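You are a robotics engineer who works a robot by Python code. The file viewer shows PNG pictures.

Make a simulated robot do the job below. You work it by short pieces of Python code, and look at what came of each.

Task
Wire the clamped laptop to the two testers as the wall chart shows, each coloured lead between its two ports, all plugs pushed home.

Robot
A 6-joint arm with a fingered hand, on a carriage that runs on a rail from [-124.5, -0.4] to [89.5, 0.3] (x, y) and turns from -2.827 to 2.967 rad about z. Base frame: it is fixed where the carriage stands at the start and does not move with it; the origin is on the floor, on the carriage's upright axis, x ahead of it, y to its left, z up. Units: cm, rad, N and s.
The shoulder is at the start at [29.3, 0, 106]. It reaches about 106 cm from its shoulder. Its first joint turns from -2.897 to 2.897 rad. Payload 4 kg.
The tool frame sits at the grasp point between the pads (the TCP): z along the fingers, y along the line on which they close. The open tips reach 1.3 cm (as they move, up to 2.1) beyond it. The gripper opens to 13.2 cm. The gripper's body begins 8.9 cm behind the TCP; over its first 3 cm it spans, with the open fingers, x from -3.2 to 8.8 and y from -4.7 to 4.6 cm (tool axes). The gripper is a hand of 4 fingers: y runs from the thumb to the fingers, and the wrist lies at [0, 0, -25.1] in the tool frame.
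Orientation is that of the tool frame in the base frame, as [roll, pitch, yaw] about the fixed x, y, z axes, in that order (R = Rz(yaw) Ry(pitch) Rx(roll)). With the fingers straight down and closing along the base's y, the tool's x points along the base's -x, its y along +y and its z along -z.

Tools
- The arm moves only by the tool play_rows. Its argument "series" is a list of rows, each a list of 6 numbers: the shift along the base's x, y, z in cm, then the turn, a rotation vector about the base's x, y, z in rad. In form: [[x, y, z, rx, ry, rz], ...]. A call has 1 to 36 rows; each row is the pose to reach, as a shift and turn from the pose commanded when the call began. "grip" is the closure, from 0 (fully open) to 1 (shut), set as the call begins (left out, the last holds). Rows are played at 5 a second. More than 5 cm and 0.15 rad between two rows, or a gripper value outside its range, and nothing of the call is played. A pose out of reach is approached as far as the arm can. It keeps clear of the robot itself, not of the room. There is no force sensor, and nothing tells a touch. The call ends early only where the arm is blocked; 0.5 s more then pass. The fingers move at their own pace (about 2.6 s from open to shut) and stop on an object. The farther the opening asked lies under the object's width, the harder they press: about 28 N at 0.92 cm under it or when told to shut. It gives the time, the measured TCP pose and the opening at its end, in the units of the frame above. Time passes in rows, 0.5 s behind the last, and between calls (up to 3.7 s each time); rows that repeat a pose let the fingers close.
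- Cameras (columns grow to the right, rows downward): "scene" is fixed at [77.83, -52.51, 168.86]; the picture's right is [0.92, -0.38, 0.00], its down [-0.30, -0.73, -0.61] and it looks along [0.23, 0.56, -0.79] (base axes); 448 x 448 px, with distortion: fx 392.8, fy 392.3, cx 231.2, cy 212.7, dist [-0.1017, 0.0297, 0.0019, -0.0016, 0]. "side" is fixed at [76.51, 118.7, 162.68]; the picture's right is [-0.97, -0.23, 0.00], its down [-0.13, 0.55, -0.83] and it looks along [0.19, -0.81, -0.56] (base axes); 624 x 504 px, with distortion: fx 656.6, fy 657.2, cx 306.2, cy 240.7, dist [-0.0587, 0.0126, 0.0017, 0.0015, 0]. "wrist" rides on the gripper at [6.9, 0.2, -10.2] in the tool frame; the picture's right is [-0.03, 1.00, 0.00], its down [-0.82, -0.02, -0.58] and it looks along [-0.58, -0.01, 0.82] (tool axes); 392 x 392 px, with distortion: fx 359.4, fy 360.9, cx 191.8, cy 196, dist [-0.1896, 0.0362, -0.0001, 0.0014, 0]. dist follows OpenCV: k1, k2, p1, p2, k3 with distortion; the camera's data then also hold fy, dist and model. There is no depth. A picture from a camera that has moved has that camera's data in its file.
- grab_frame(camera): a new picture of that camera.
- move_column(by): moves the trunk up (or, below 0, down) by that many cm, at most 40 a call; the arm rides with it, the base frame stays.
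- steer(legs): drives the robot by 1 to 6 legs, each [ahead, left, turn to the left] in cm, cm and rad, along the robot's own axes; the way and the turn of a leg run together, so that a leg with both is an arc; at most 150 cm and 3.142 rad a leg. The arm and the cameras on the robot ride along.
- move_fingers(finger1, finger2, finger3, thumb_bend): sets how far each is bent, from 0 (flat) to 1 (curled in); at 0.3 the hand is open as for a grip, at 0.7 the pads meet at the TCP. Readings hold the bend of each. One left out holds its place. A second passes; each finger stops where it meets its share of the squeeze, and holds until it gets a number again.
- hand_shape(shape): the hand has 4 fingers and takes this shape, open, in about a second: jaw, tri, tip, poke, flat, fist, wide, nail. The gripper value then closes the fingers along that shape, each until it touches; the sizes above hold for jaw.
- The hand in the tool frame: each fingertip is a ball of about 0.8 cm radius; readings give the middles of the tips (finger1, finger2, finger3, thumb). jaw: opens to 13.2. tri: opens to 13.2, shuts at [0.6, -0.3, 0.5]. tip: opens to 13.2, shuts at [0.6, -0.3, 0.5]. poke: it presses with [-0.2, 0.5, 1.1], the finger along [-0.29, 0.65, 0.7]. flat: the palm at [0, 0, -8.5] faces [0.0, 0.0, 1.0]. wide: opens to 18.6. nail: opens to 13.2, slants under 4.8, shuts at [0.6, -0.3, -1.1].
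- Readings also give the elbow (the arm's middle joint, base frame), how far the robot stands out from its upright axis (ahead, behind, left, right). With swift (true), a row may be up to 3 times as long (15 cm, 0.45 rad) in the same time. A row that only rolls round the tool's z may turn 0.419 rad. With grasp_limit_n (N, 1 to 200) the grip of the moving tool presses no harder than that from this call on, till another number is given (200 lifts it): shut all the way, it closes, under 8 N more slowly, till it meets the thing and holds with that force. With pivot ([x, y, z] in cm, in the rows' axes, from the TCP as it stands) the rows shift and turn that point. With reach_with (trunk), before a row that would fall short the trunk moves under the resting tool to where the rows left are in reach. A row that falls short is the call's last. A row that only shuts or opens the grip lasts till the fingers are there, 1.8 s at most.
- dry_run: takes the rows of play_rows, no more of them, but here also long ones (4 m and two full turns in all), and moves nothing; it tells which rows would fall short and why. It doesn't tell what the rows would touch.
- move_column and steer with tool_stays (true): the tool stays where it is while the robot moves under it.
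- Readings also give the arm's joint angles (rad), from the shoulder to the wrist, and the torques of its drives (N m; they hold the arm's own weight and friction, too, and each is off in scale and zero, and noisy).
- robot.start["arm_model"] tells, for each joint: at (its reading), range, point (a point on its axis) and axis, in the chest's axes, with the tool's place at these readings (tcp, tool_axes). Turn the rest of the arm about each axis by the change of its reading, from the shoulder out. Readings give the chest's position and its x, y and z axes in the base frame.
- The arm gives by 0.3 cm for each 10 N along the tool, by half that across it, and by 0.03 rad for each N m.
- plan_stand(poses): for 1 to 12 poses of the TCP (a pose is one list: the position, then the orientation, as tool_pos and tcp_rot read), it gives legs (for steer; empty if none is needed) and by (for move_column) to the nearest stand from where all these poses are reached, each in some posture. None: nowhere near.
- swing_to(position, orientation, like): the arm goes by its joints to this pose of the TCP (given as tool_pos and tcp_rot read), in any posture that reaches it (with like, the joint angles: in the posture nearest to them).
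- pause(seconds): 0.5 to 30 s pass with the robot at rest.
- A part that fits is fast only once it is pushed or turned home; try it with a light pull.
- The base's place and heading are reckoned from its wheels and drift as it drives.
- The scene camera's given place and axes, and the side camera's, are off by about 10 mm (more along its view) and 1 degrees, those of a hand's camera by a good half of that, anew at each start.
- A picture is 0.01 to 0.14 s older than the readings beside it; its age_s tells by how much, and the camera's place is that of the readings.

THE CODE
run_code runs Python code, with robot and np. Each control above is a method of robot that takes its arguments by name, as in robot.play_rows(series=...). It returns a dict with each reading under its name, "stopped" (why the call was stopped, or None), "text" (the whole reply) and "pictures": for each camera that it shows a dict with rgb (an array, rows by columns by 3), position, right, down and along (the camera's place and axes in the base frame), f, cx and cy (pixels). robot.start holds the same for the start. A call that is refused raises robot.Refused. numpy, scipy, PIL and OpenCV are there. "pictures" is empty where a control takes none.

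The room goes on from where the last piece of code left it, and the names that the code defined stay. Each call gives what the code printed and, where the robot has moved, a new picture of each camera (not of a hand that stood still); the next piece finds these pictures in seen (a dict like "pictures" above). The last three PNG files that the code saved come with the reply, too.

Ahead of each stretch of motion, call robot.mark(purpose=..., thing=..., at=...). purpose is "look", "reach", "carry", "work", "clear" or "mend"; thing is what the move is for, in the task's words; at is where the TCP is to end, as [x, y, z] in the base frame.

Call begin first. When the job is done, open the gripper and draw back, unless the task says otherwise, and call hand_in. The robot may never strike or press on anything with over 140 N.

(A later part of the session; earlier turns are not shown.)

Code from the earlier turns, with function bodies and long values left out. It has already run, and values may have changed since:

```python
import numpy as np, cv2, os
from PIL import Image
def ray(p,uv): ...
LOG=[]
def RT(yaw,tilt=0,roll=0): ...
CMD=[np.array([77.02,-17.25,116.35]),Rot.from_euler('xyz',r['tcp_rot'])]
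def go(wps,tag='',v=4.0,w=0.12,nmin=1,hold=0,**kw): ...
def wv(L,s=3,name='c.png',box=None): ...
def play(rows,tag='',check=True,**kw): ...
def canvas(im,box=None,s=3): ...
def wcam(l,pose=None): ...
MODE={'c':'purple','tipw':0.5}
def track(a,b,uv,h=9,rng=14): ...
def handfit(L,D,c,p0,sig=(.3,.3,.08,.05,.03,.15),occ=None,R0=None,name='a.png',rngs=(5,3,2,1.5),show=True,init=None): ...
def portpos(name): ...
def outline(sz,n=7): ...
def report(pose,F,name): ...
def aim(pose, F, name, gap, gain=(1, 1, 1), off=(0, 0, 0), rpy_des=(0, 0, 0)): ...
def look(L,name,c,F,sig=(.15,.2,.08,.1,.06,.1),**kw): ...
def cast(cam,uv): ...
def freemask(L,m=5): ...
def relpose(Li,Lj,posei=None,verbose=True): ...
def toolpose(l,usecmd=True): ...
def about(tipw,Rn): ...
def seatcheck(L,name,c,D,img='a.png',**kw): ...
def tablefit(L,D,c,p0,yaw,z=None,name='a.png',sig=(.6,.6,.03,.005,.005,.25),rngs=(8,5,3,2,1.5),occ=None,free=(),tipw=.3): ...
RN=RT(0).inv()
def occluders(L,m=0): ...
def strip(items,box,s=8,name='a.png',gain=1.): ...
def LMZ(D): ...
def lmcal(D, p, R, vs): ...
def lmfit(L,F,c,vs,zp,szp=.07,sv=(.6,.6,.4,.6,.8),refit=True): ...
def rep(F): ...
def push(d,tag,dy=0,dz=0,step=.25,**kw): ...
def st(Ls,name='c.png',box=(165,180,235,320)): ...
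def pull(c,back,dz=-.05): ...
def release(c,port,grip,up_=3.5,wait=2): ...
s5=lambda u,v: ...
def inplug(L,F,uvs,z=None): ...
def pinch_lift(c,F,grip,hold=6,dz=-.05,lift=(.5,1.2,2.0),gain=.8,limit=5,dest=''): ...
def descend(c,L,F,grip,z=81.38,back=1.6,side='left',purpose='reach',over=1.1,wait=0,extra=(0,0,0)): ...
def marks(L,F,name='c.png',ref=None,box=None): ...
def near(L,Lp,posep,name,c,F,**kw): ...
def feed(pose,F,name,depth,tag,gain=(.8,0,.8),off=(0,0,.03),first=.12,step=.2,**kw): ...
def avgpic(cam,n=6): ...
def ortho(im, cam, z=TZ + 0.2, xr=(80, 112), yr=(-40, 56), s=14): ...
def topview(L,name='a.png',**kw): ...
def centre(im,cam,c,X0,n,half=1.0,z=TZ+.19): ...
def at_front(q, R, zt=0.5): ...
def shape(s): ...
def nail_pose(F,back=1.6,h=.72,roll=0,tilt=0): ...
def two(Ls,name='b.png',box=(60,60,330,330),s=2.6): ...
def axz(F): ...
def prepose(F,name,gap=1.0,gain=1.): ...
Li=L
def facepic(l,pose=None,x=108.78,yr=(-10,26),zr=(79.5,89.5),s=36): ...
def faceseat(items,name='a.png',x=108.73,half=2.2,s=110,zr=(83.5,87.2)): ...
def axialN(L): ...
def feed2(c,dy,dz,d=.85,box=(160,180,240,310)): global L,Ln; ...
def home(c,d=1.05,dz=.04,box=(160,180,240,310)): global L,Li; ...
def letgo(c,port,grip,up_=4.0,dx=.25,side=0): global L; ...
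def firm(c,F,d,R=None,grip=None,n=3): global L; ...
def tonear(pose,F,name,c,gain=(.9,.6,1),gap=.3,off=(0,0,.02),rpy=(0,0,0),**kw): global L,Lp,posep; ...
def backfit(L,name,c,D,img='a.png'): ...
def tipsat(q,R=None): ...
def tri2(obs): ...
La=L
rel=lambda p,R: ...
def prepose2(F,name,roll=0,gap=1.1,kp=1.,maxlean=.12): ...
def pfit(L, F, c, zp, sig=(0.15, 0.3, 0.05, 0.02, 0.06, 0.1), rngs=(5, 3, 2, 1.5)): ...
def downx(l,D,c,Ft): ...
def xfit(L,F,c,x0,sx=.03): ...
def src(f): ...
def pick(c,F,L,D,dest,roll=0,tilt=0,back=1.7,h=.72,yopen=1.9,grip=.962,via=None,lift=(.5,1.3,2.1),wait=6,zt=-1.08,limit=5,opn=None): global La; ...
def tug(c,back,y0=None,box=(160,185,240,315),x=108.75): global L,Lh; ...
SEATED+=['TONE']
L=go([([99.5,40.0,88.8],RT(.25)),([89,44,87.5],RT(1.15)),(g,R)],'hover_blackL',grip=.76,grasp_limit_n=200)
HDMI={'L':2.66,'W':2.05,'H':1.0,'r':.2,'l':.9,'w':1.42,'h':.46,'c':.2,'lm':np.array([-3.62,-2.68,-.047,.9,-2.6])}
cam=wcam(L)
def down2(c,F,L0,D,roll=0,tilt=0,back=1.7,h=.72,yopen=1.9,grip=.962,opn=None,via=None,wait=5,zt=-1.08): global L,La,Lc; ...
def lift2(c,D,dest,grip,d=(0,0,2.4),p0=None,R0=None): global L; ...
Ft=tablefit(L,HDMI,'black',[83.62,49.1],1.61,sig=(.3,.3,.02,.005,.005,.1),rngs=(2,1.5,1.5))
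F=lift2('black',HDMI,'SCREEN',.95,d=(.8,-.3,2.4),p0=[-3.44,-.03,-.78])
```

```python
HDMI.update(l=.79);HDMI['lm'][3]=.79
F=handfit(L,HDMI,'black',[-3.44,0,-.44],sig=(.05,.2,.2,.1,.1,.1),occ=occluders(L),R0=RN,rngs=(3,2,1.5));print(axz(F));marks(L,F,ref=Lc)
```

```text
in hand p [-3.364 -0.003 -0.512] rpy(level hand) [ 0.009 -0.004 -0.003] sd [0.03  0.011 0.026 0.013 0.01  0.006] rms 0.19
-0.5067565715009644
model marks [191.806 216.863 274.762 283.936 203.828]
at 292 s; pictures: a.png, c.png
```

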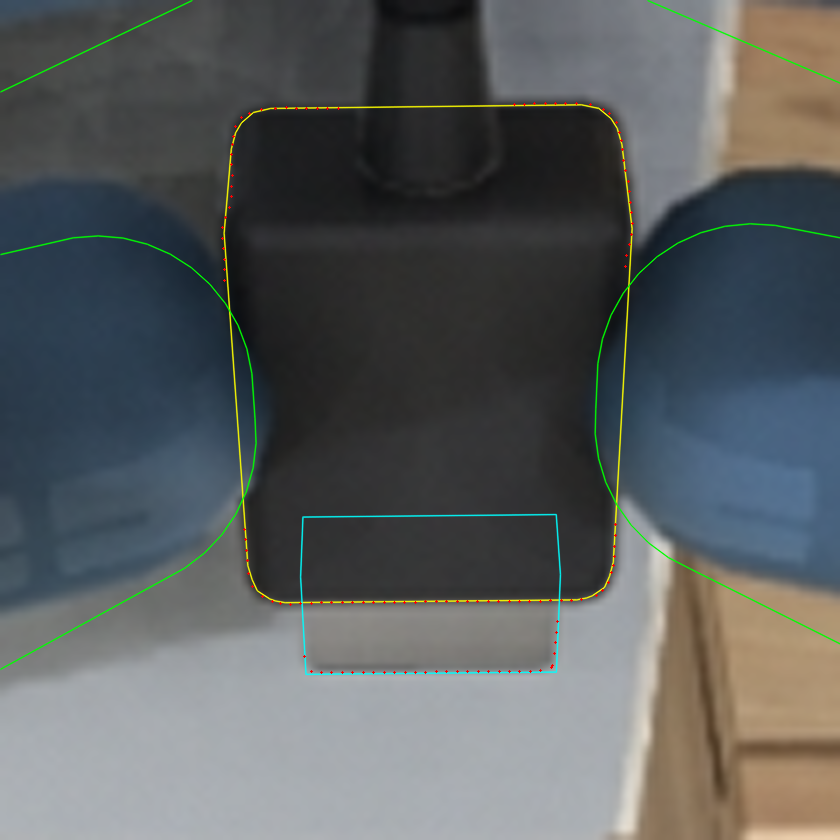

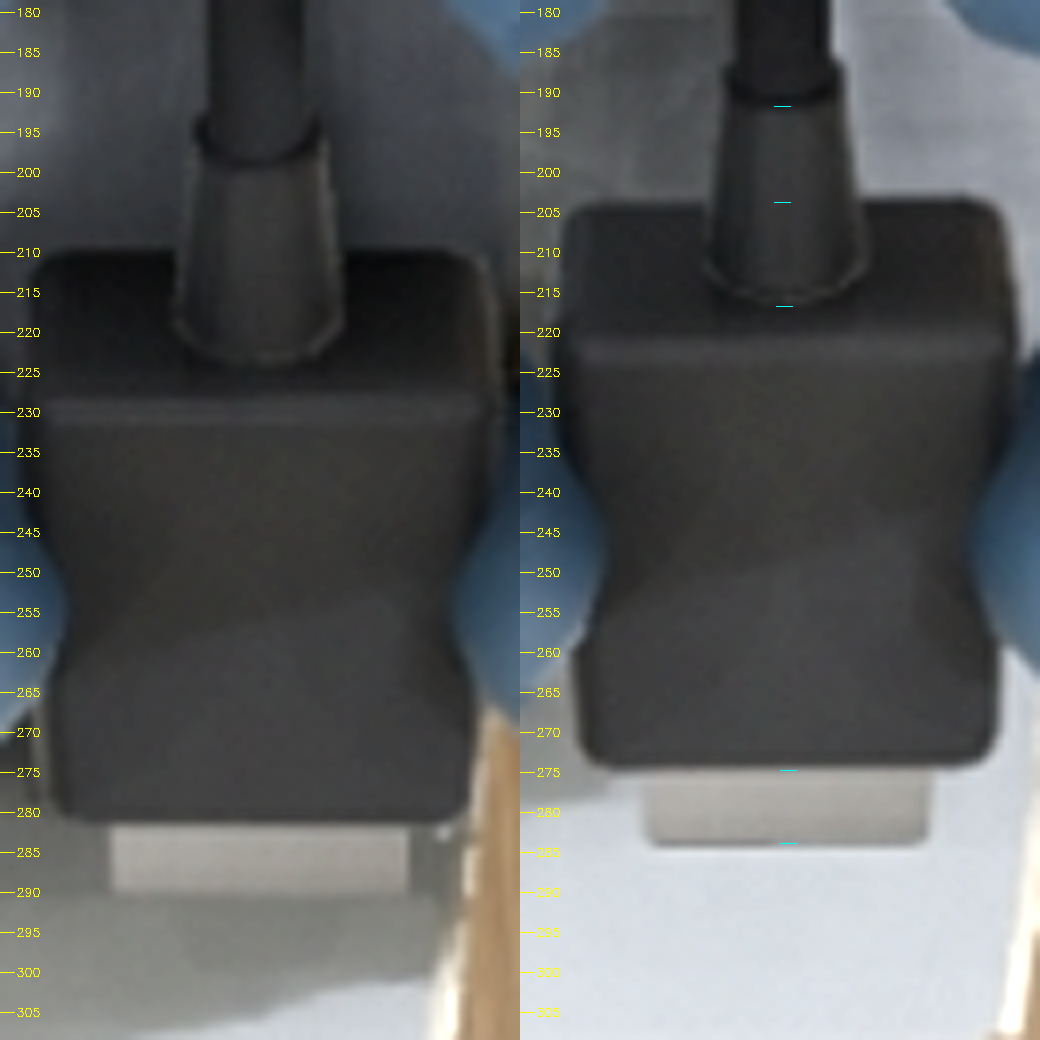

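```python
F=handfit(L,HDMI,'black',[-3.42,0,-.46],sig=(.025,.2,.2,.1,.1,.1),occ=occluders(L),R0=RN,rngs=(3,2,1.5),show=False)
p1,R1=prepose2(F,'SCREEN',roll=0,gap=1.2,maxlean=.04);print(p1)
L=go([([88.5,42.5,85.8],RT(1.25)),([96,37,87.3],RT(.5)),([101.2,34.4,86.6],RT(.05)),(p1,R1)],'pre_blackL',v=2.8)
MODE['tipw']=.15
pose,F=look(L,'SCREEN','black',F,sig=(.03,.2,.1,.05,.05,.1),skip=SEATED);wv(L)
```

```text
in hand p [-3.393 -0.002 -0.489] rpy(level hand) [ 0.008 -0.01  -0.003] sd [0.021 0.012 0.019 0.013 0.009 0.006] rms 0.20
[103.363  33.992  84.826]
{'stopped': None, 'time': 295.7, 'tool_pos': [103.32, 34.24, 84.74], 'tcp_rot': [3.14, -0.01, -3.136], 'width': 0.81, 'bend': [0.73, 0.71, 0.71, 0.59], 'fingertips': [[1.8, 1.11, -1.1], [-1.81, 1.56, -1.03], [-1.81, -1.49, -1.03], [1.9, -1.15, -1.17]], 'joint angles': [-0.583, 0.764, 0.0, 1.595, 0.01, 0.789, -1.0], 'joint torques': [-0.35, -24.23, 0.0, -10.19, 0.04, -0.14, -0.03]}
cmd [103.363  33.992  84.826] meas-cmd [-0.043  0.248 -0.086] [0.002, -0.0, 0.003] log 135
in hand p [-3.393  0.007 -0.64 ] rpy(level hand) [ 0.003 -0.008  0.003] sd [0.026 0.024 0.043 0.023 0.021 0.012] rms 0.21
port fit: tool [103.334  34.165  84.829] shift [-0.001  0.064  0.052] sd [0.07  0.014 0.058] rot [-0. -0.  0.] dsize [-0.001 -0.006] n 22 rms 0.22
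tip - port [-1.227  0.198  0.185] plug rpy [0.006 0.002 0.009] body front - face -2.02
at 296 s; pictures: scene, wrist, side, a.png, b.png, c.png
```

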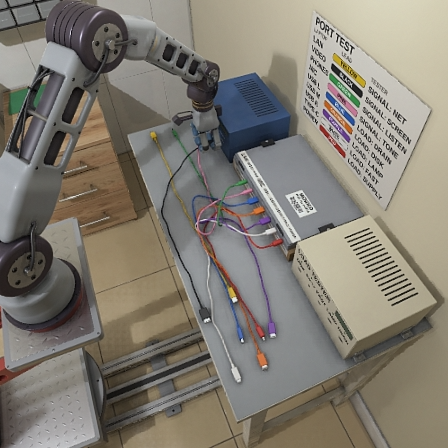

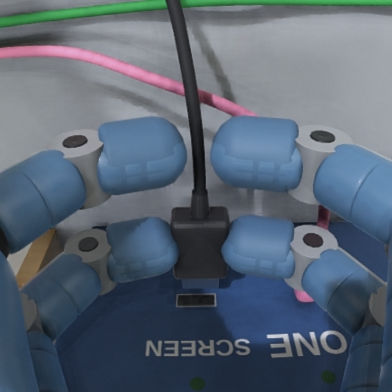

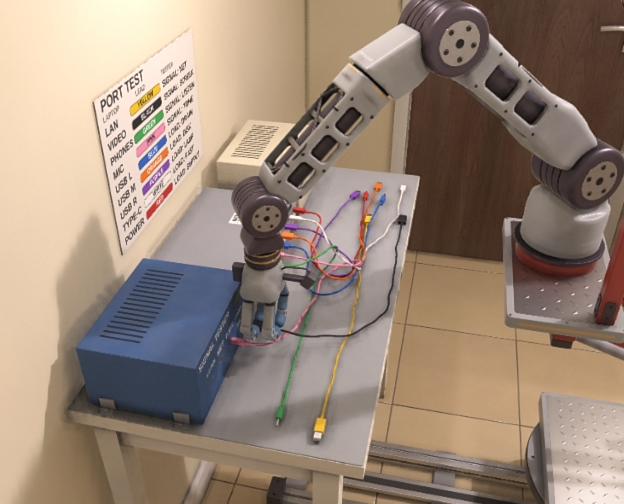

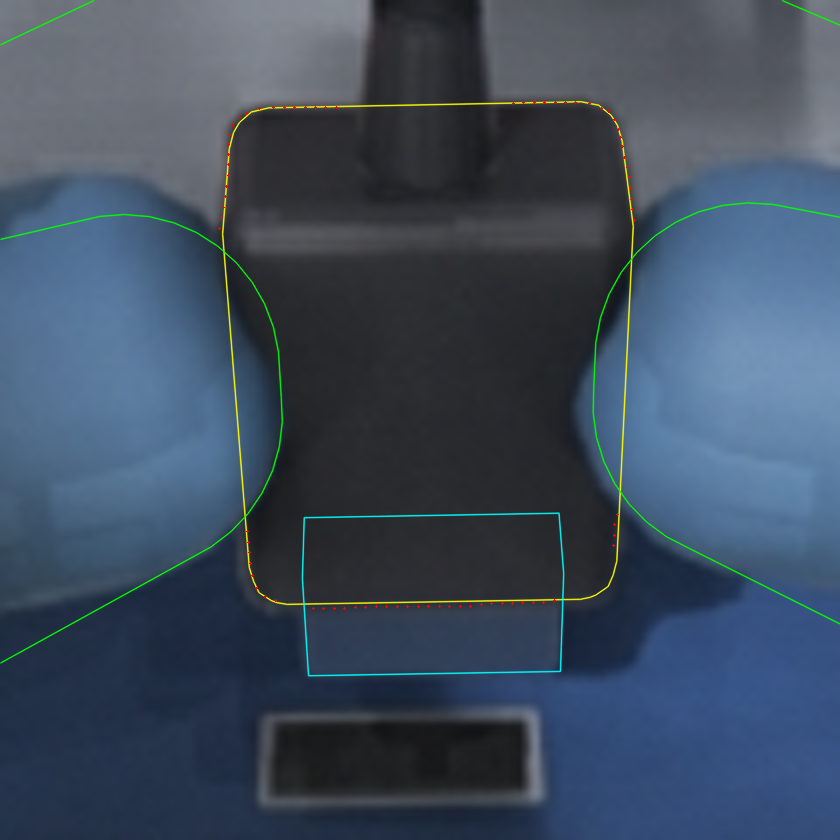

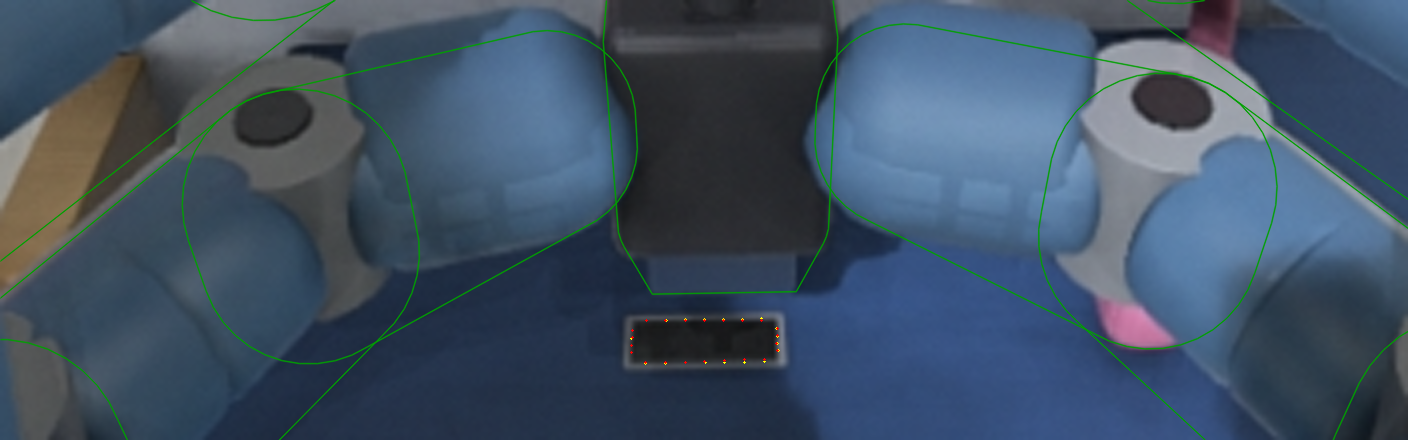

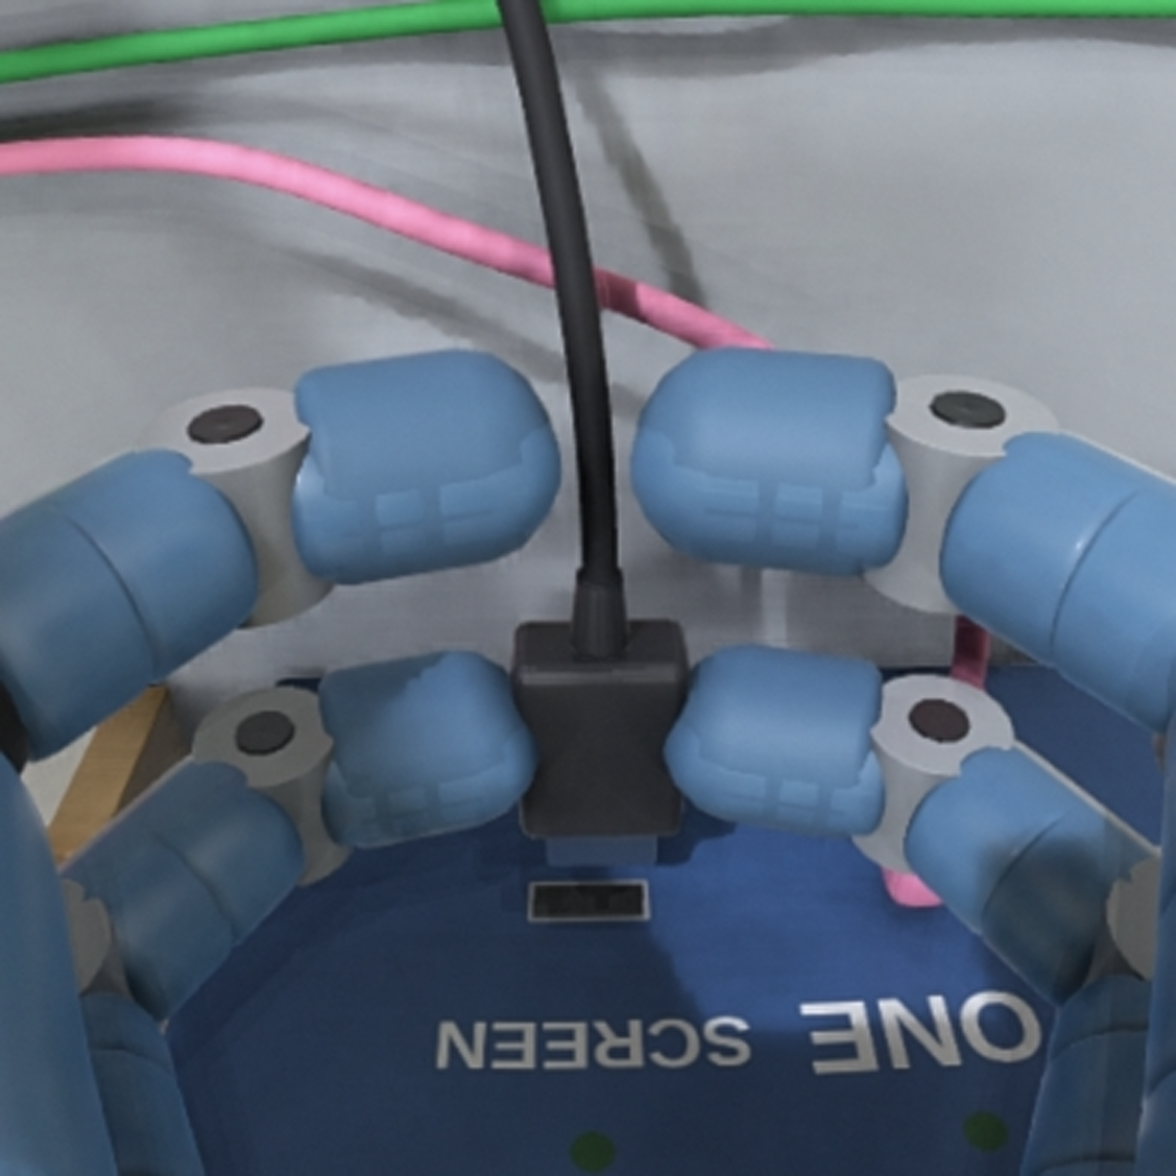

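```python
pose,F=tonear(pose,F,'SCREEN','black',gain=(.9,.5,.9),gap=.28,off=(0,0,.0),skip=SEATED)
```

```text
{'stopped': None, 'time': 296.7, 'tool_pos': [104.17, 33.88, 84.62], 'tcp_rot': [3.139, -0.007, 3.138], 'width': 0.82, 'bend': [0.73, 0.71, 0.71, 0.59], 'fingertips': [[1.8, 1.11, -1.1], [-1.81, 1.56, -1.03], [-1.81, -1.49, -1.03], [1.9, -1.15, -1.17]], 'joint angles': [-0.572, 0.777, 0.0, 1.573, 0.012, 0.796, -1.005], 'joint torques': [-0.3, -22.45, -0.29, -10.31, 0.1, -0.16, 0.04]}
cmd [104.31   33.826  84.638] meas-cmd [-0.14   0.054 -0.018] [0.008, -0.003, 0.002] log 136
in hand p [-3.406  0.004 -0.648] rpy(level hand) [ 0.011 -0.011  0.006] sd [0.026 0.033 0.023 0.037 0.016 0.023] rms 0.16
pic move [ 0.948 -0.22  -0.125] [ 0.01  -0.005  0.003] | read move [ 0.862 -0.249 -0.127] [ 0.002 -0.002 -0.008] n 1543 rms 0.88
tip - port [-0.27  -0.017  0.091] plug rpy [ 0.023 -0.006  0.014] body front - face -1.06
port fit: tool [104.271  33.972  84.751] shift [0.075 0.121 0.101] sd [0.077 0.031 0.065] rot [-0. -0.  0.] dsize [-0.001 -0.001] n 8 rms 0.27
tip - port [-0.278 -0.03   0.125] plug rpy [ 0.015 -0.003  0.004] body front - face -1.07
model marks [194.846 220.028 278.187 287.372 206.888]
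at 297 s; pictures: scene, wrist, side, a.png, b.png, c.png
```

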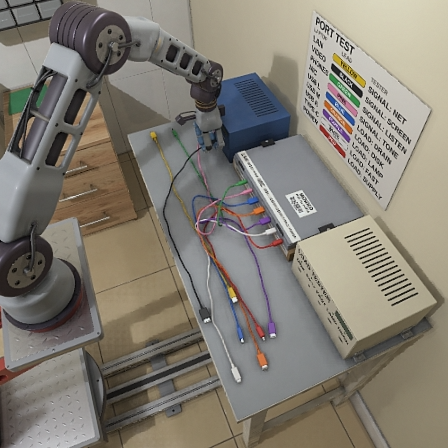

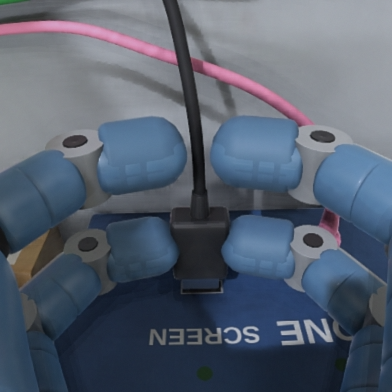

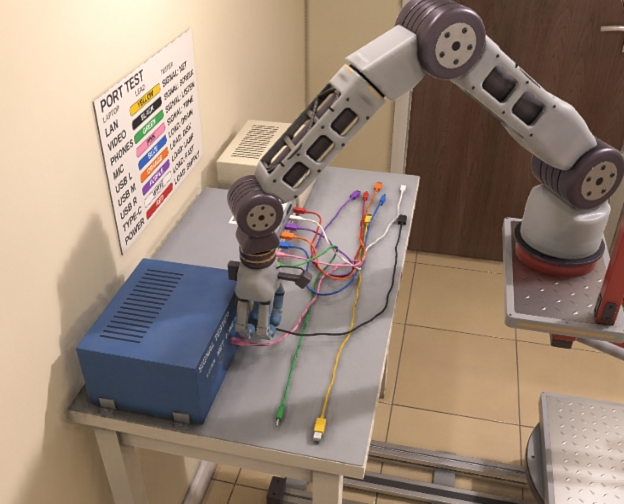

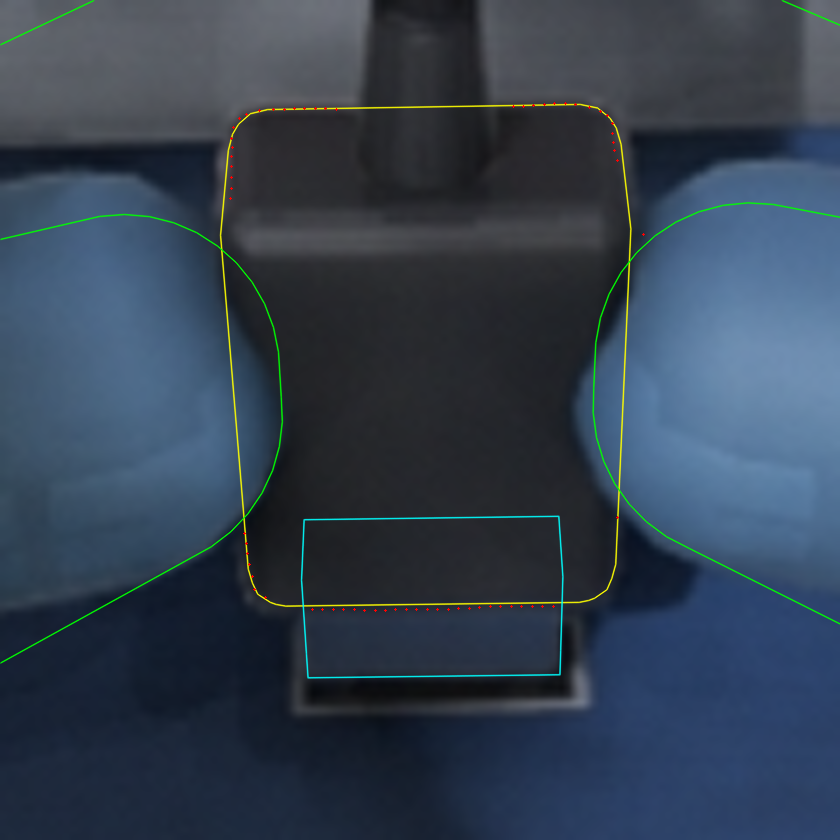

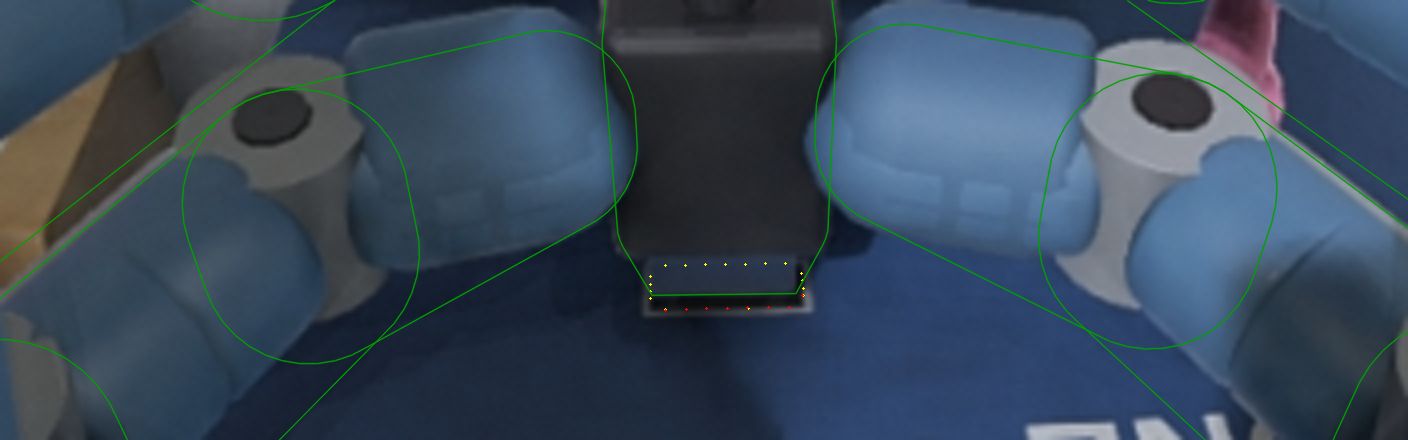

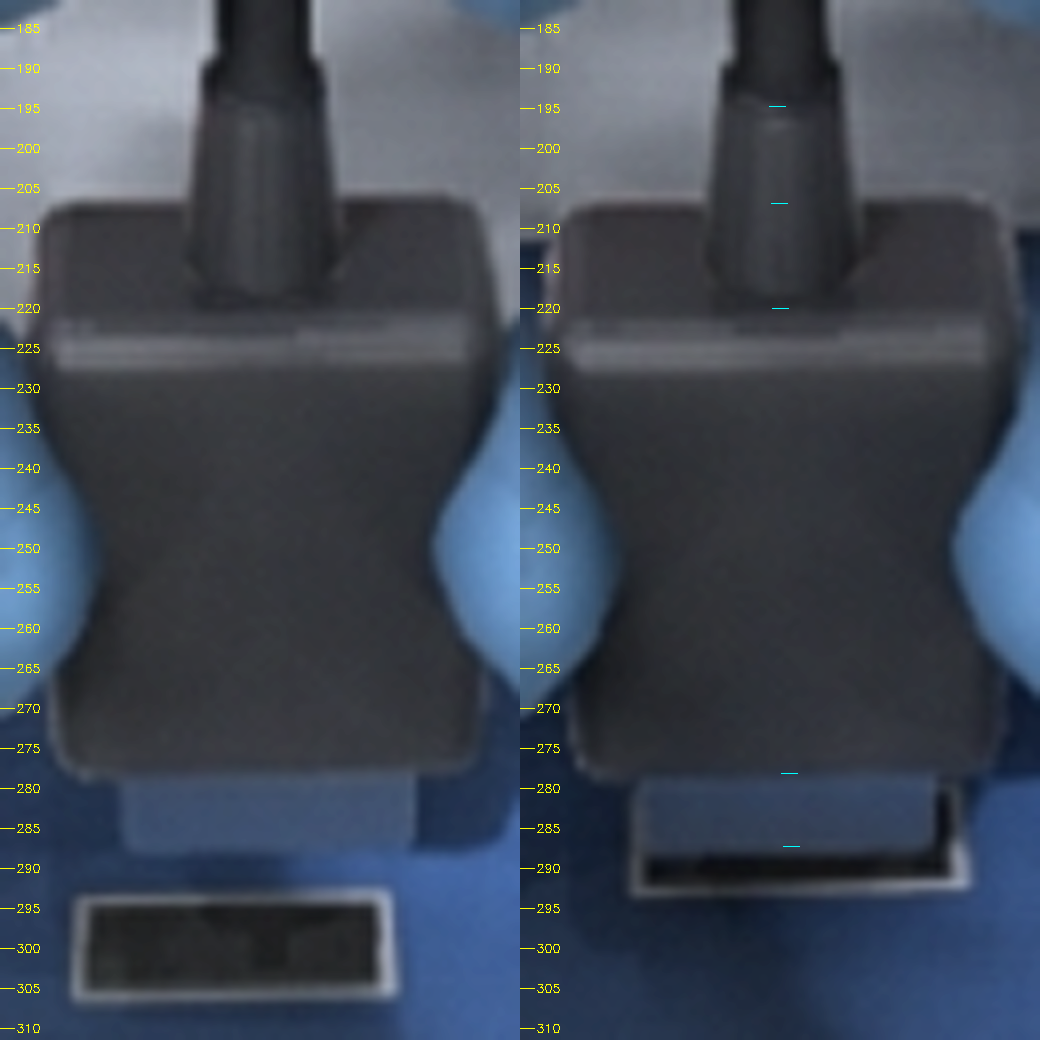

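```python
feed2('black',.06,-.10,d=.72,box=(160,185,240,315))
```

```text
{'stopped': None, 'time': 297.9, 'tool_pos': [104.59, 33.97, 84.56], 'tcp_rot': [3.133, -0.008, 3.142], 'width': 0.84, 'bend': [0.73, 0.71, 0.71, 0.59], 'fingertips': [[1.8, 1.11, -1.1], [-1.81, 1.56, -1.03], [-1.81, -1.49, -1.03], [1.9, -1.15, -1.17]], 'joint angles': [-0.569, 0.785, 0.0, 1.559, 0.014, 0.801, -1.012], 'joint torques': [2.33, -23.15, -0.4, -14.39, -0.4, -1.89, 0.05]}
cmd [105.03   33.886  84.558] meas-cmd [-0.44   0.084  0.002] [0.014, -0.002, 0.006] log 137
pic move [ 0.383  0.086 -0.141] [-0.005 -0.018 -0.012] | read move [ 0.391  0.173 -0.051] [0.003 0.001 0.003] n 2219 rms 0.66
N 7.382812499999999
at 298 s; pictures: scene, wrist, side, c.png
```

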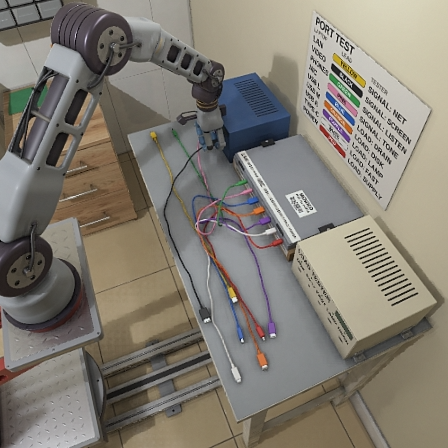

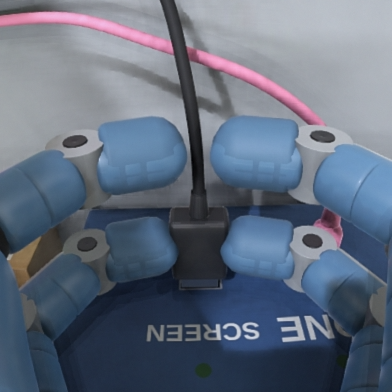

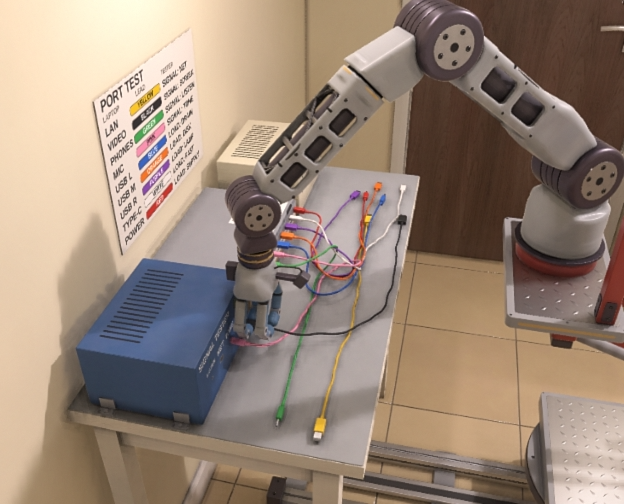

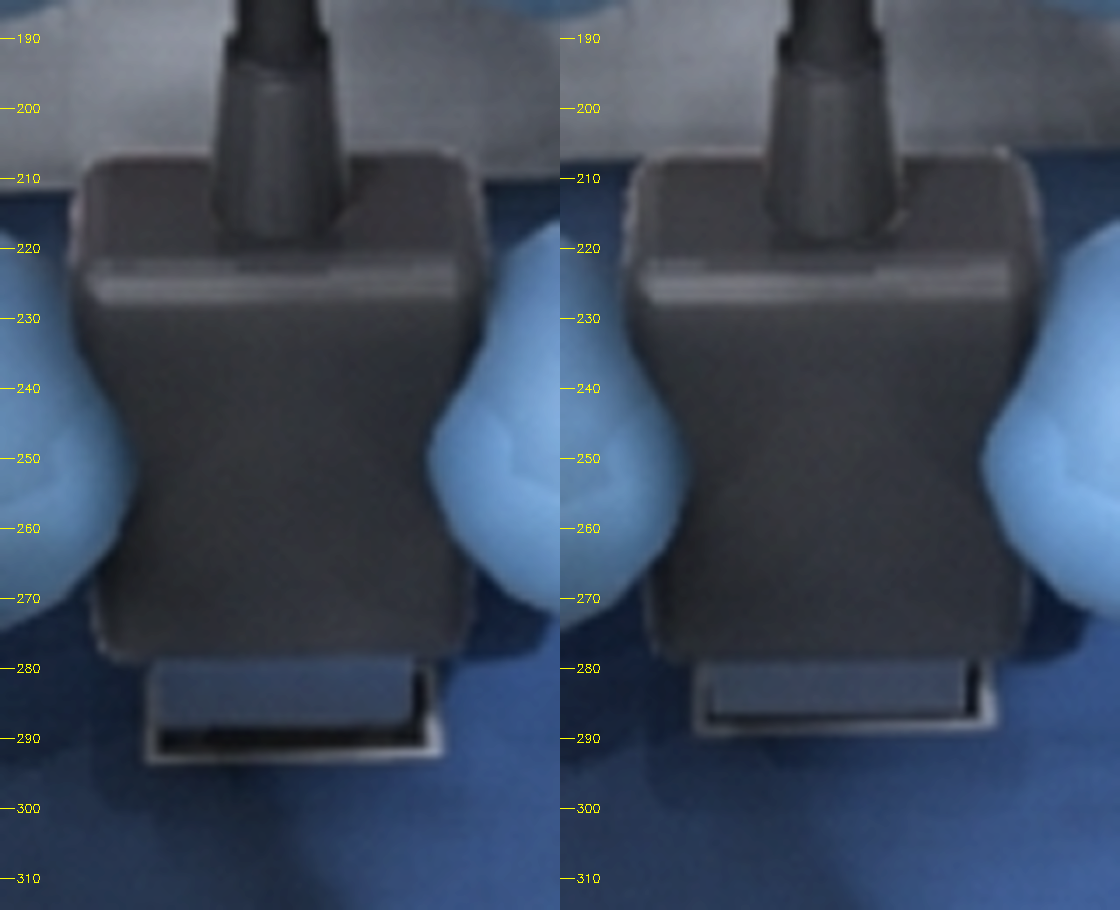

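```python
for i,l in enumerate(LOG):
    if l['tag'].split('_')[0] in('near','in','home','pull','feed','push') : print(i,l['tag'],'N %.1f'%axialN(l),np.round(toolpose(l)[0],2),np.round(l['cmd'][0],2))
```

```text
16 near_purple N 0.5 [104.28   0.98  86.28] [104.24   1.05  86.23]
30 pull_purple N -2.7 [105.91   1.01  86.06] [105.73   1.02  86.01]
37 near_red N 0.3 [104.09  -6.05  84.59] [104.18  -6.04  84.5 ]
38 in_red N 5.5 [104.87  -5.98  84.4 ] [105.18  -6.05  84.48]
39 home_red N 15.0 [105.47  -5.99  84.43] [106.28  -6.05  84.56]
40 pull_red N -6.5 [105.41  -6.    84.59] [105.13  -6.05  84.51]
49 near_orange N -0.0 [104.3    4.72  86.3 ] [104.38   4.68  86.25]
50 in_orange N 1.2 [104.92   4.79  86.32] [105.04   4.64  86.28]
63 near_orange N 0.4 [104.08   4.75  84.84] [104.16   4.63  84.73]
64 in_orange N 7.7 [104.57   4.72  84.66] [105.01   4.62  84.65]
65 home_orange N 17.3 [105.28   4.7   84.72] [106.06   4.62  84.69]
66 pull_orange N -5.2 [105.17   4.79  84.8 ] [104.94   4.62  84.66]
73 near_blue N 0.1 [104.05   8.33  85.1 ] [104.13   8.28  85.14]
74 in_blue N 5.2 [104.63   8.42  85.11] [104.98   8.31  85.16]
75 home_blue N 12.4 [105.37   8.37  85.16] [106.03   8.31  85.2 ]
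76 pull_blue N -4.6 [105.4    8.39  85.11] [105.13   8.31  85.17]
84 near_white N 1.3 [104.46  -2.42  84.99] [104.54  -2.56  84.85]
85 in_white N 9.7 [104.88  -2.56  84.93] [105.22  -2.65  84.76]
86 home_white N 9.8 [105.6   -2.5   85.03] [106.02  -2.65  84.86]
87 pull_white N -4.5 [105.52  -2.58  85.14] [105.32  -2.57  85.01]
103 near_pink N -0.8 [103.47  11.75  84.6 ] [103.47  11.63  84.56]
104 in_pink N 2.3 [104.2  11.8  84.6] [104.37  11.66  84.62]
105 home_pink N 10.3 [105.18  11.76  84.51] [105.82  11.66  84.66]
106 home_pink N 13.6 [105.28  11.73  84.6 ] [106.12  11.66  84.69]
107 pull_pink N -2.9 [105.11  11.65  84.67] [105.1   11.66  84.66]
115 near_green N -0.2 [103.56  15.48  84.97] [103.66  15.46  85.05]
116 in_green N 1.8 [104.31  15.45  85.13] [104.46  15.4   85.11]
117 home_green N 11.2 [105.26  15.51  85.12] [105.84  15.4   85.13]
118 pull_green N -3.6 [105.23  15.49  85.07] [105.06  15.4   85.1 ]
126 near_pink N 0.5 [103.52  38.61  84.89] [103.61  38.44  84.87]
127 in_pink N 4.3 [104.36  38.54  84.97] [104.56  38.42  84.89]
128 home_pink N 12.2 [105.18  38.57  85.07] [105.81  38.42  84.95]
129 pull_pink N -4.0 [105.15  38.46  84.97] [104.99  38.42  84.95]
136 near_black N 0.6 [104.2   33.85  84.65] [104.31  33.83  84.64]
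137 in_black N 7.4 [104.59  34.02  84.6 ] [105.03  33.89  84.56]
at 298 s; pictures: none, as the robot has not moved
```

```python
strip([LOG[i]['p']['wrist']['rgb'] for i in (63,64,73,74,84,85,136,137)],(170,265,232,305),3,'a.png',1.3)
T=[]
for pair in ((63,64),(73,74),(84,85),(136,137)):
    T.append(np.hstack([np.clip(canvas(LOG[i]['p']['wrist']['rgb'],(168,268,234,304),9)[0]*1.4,0,255).astype(np.uint8) for i in pair]))
Image.fromarray(np.vstack(T)).save('a.png')
```

```text
at 298 s; pictures: a.png
```

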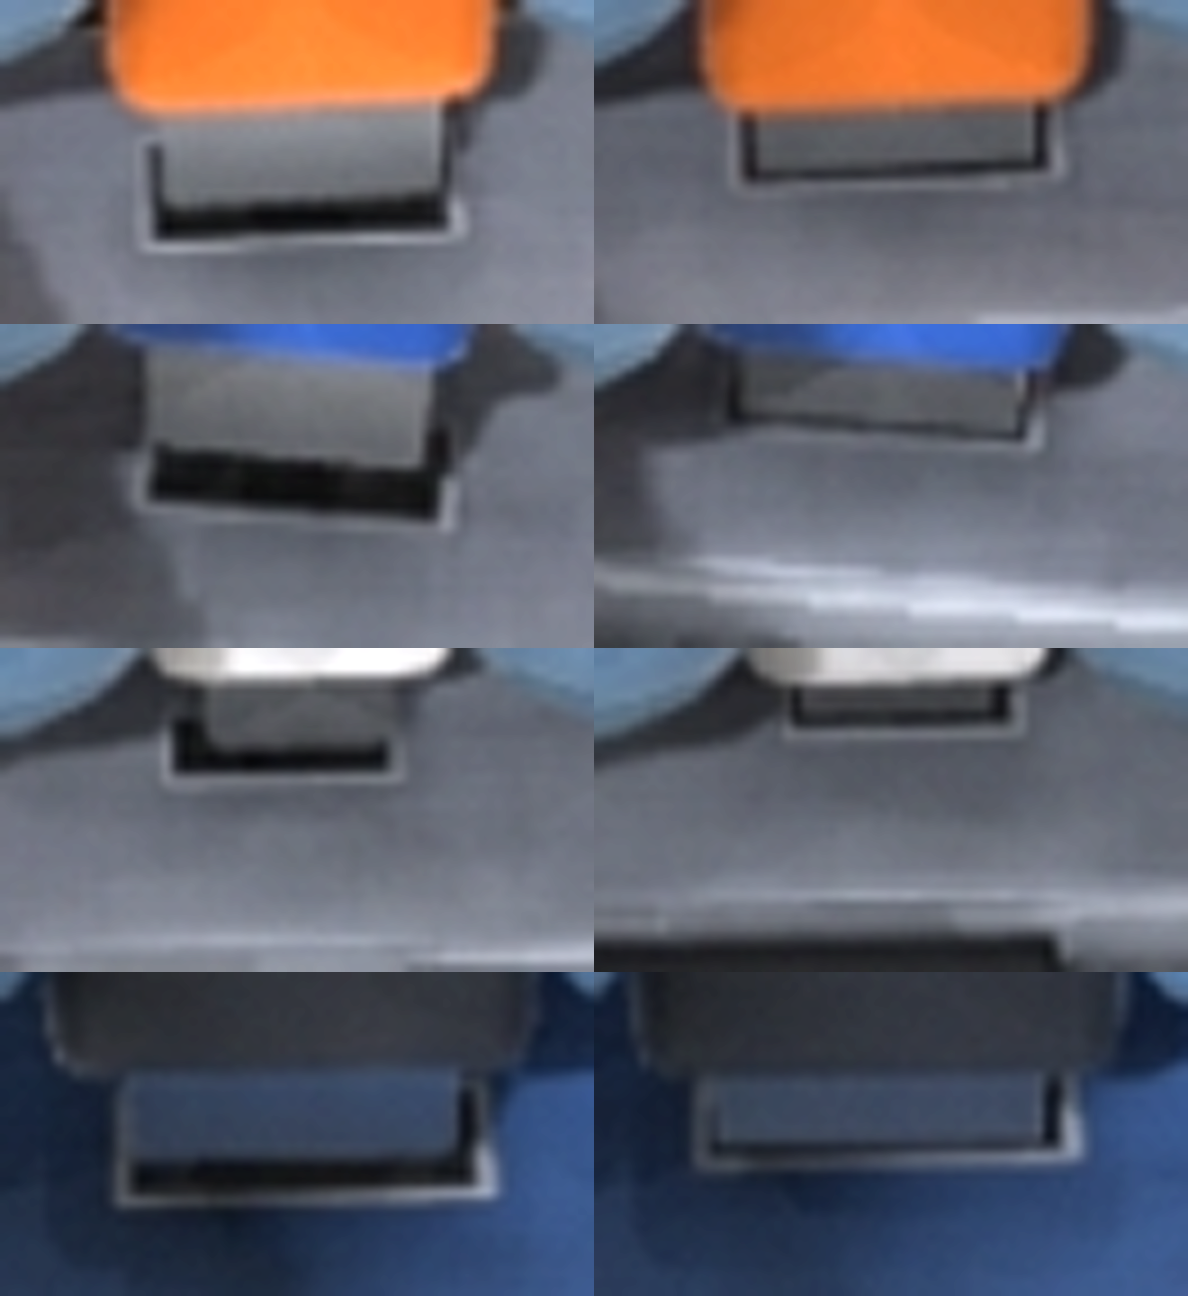

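```python
home('black',1.05,dz=.03,box=(160,185,240,315));faceseat([(Li,34.0),(L,34.0)],x=108.7)
```

```text
{'stopped': None, 'time': 299.3, 'tool_pos': [105.22, 33.92, 84.58], 'tcp_rot': [3.133, -0.01, -3.14], 'width': 0.84, 'bend': [0.73, 0.71, 0.71, 0.59], 'fingertips': [[1.8, 1.11, -1.1], [-1.81, 1.56, -1.03], [-1.81, -1.49, -1.03], [1.9, -1.15, -1.17]], 'joint angles': [-0.562, 0.798, 0.0, 1.532, 0.016, 0.817, -1.021], 'joint torques': [6.26, -23.87, -0.18, -21.36, -1.4, -3.67, 0.09]}
cmd [106.08   33.886  84.588] meas-cmd [-0.86   0.034 -0.008] [0.014, 0.0, 0.007] log 138
pic move [ 0.791  0.104 -0.05 ] [-0.026 -0.026 -0.05 ] | read move [ 0.71 -0.02  0.06] [0.    0.002 0.001] n 1738 rms 0.87
N 14.3359375
at 299 s; pictures: scene, wrist, side, c.png, a.png
```

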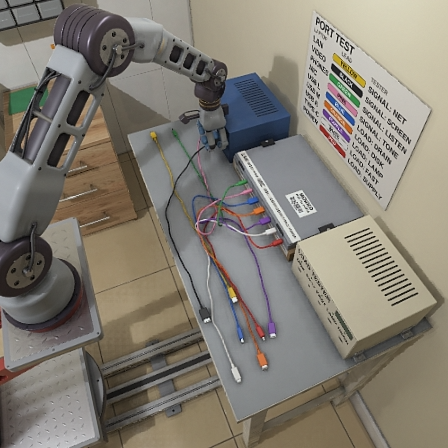

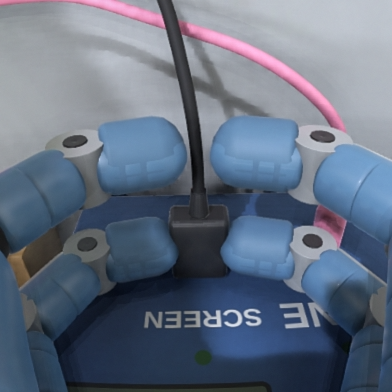

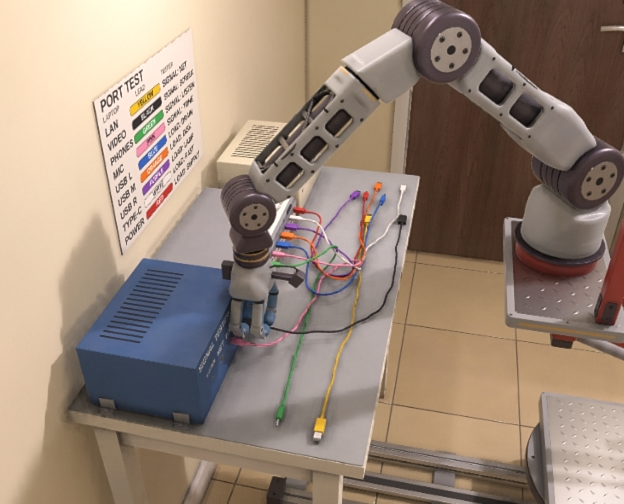

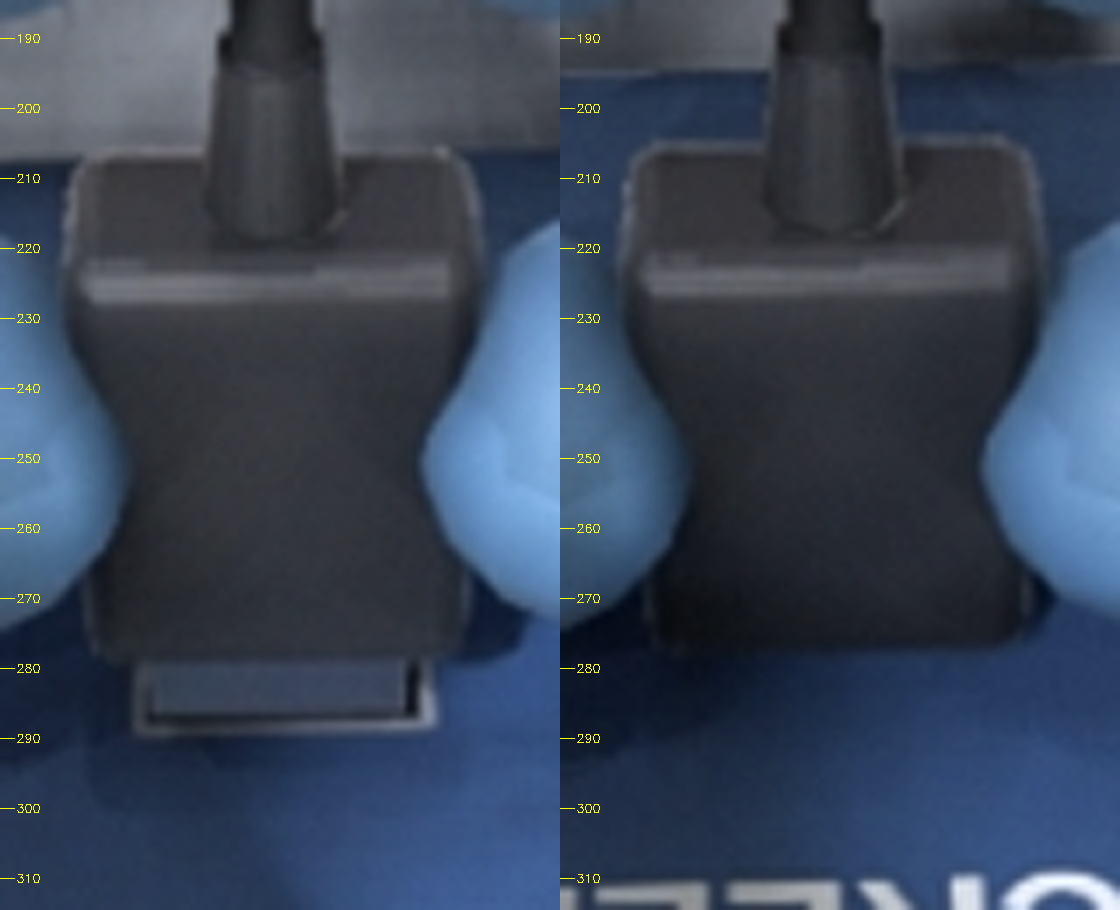

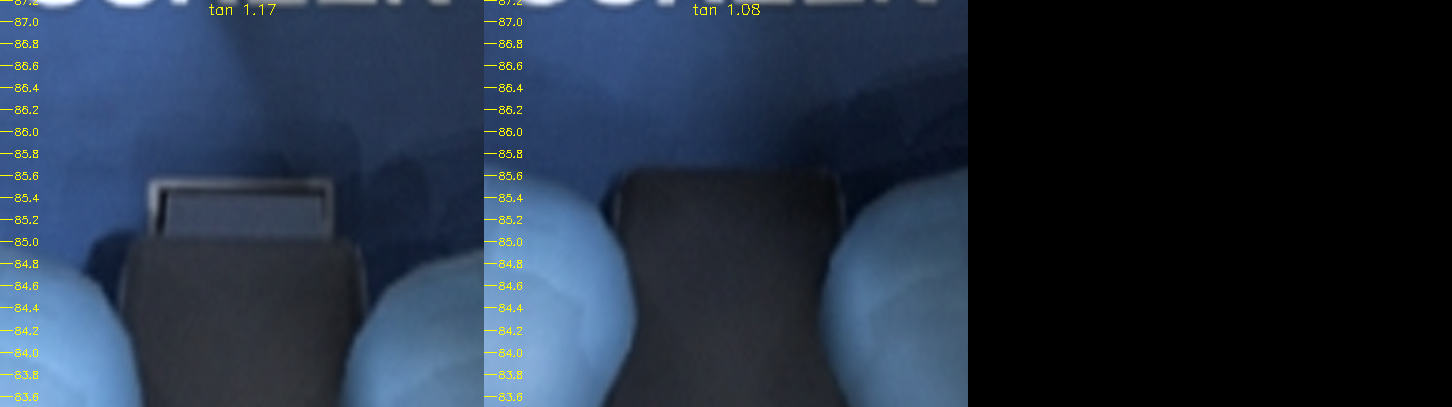

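```python
tug('black',1.05,34.0,x=108.7)
```

```text
{'stopped': None, 'time': 300.1, 'tool_pos': [105.19, 33.91, 84.59], 'tcp_rot': [3.133, -0.004, -3.141], 'width': 0.85, 'bend': [0.73, 0.71, 0.71, 0.59], 'fingertips': [[1.8, 1.11, -1.1], [-1.81, 1.56, -1.03], [-1.81, -1.49, -1.03], [1.9, -1.15, -1.17]], 'joint angles': [-0.565, 0.791, 0.0, 1.543, 0.012, 0.806, -1.014], 'joint torques': [-3.13, -21.63, -0.18, -6.08, 0.55, 1.05, 0.04]}
cmd [105.03   33.886  84.588] meas-cmd [0.16  0.024 0.002] [0.014, -0.006, 0.006] log 139
N -4.1015625
at 300 s; pictures: scene, wrist, side, c.png, a.png
```

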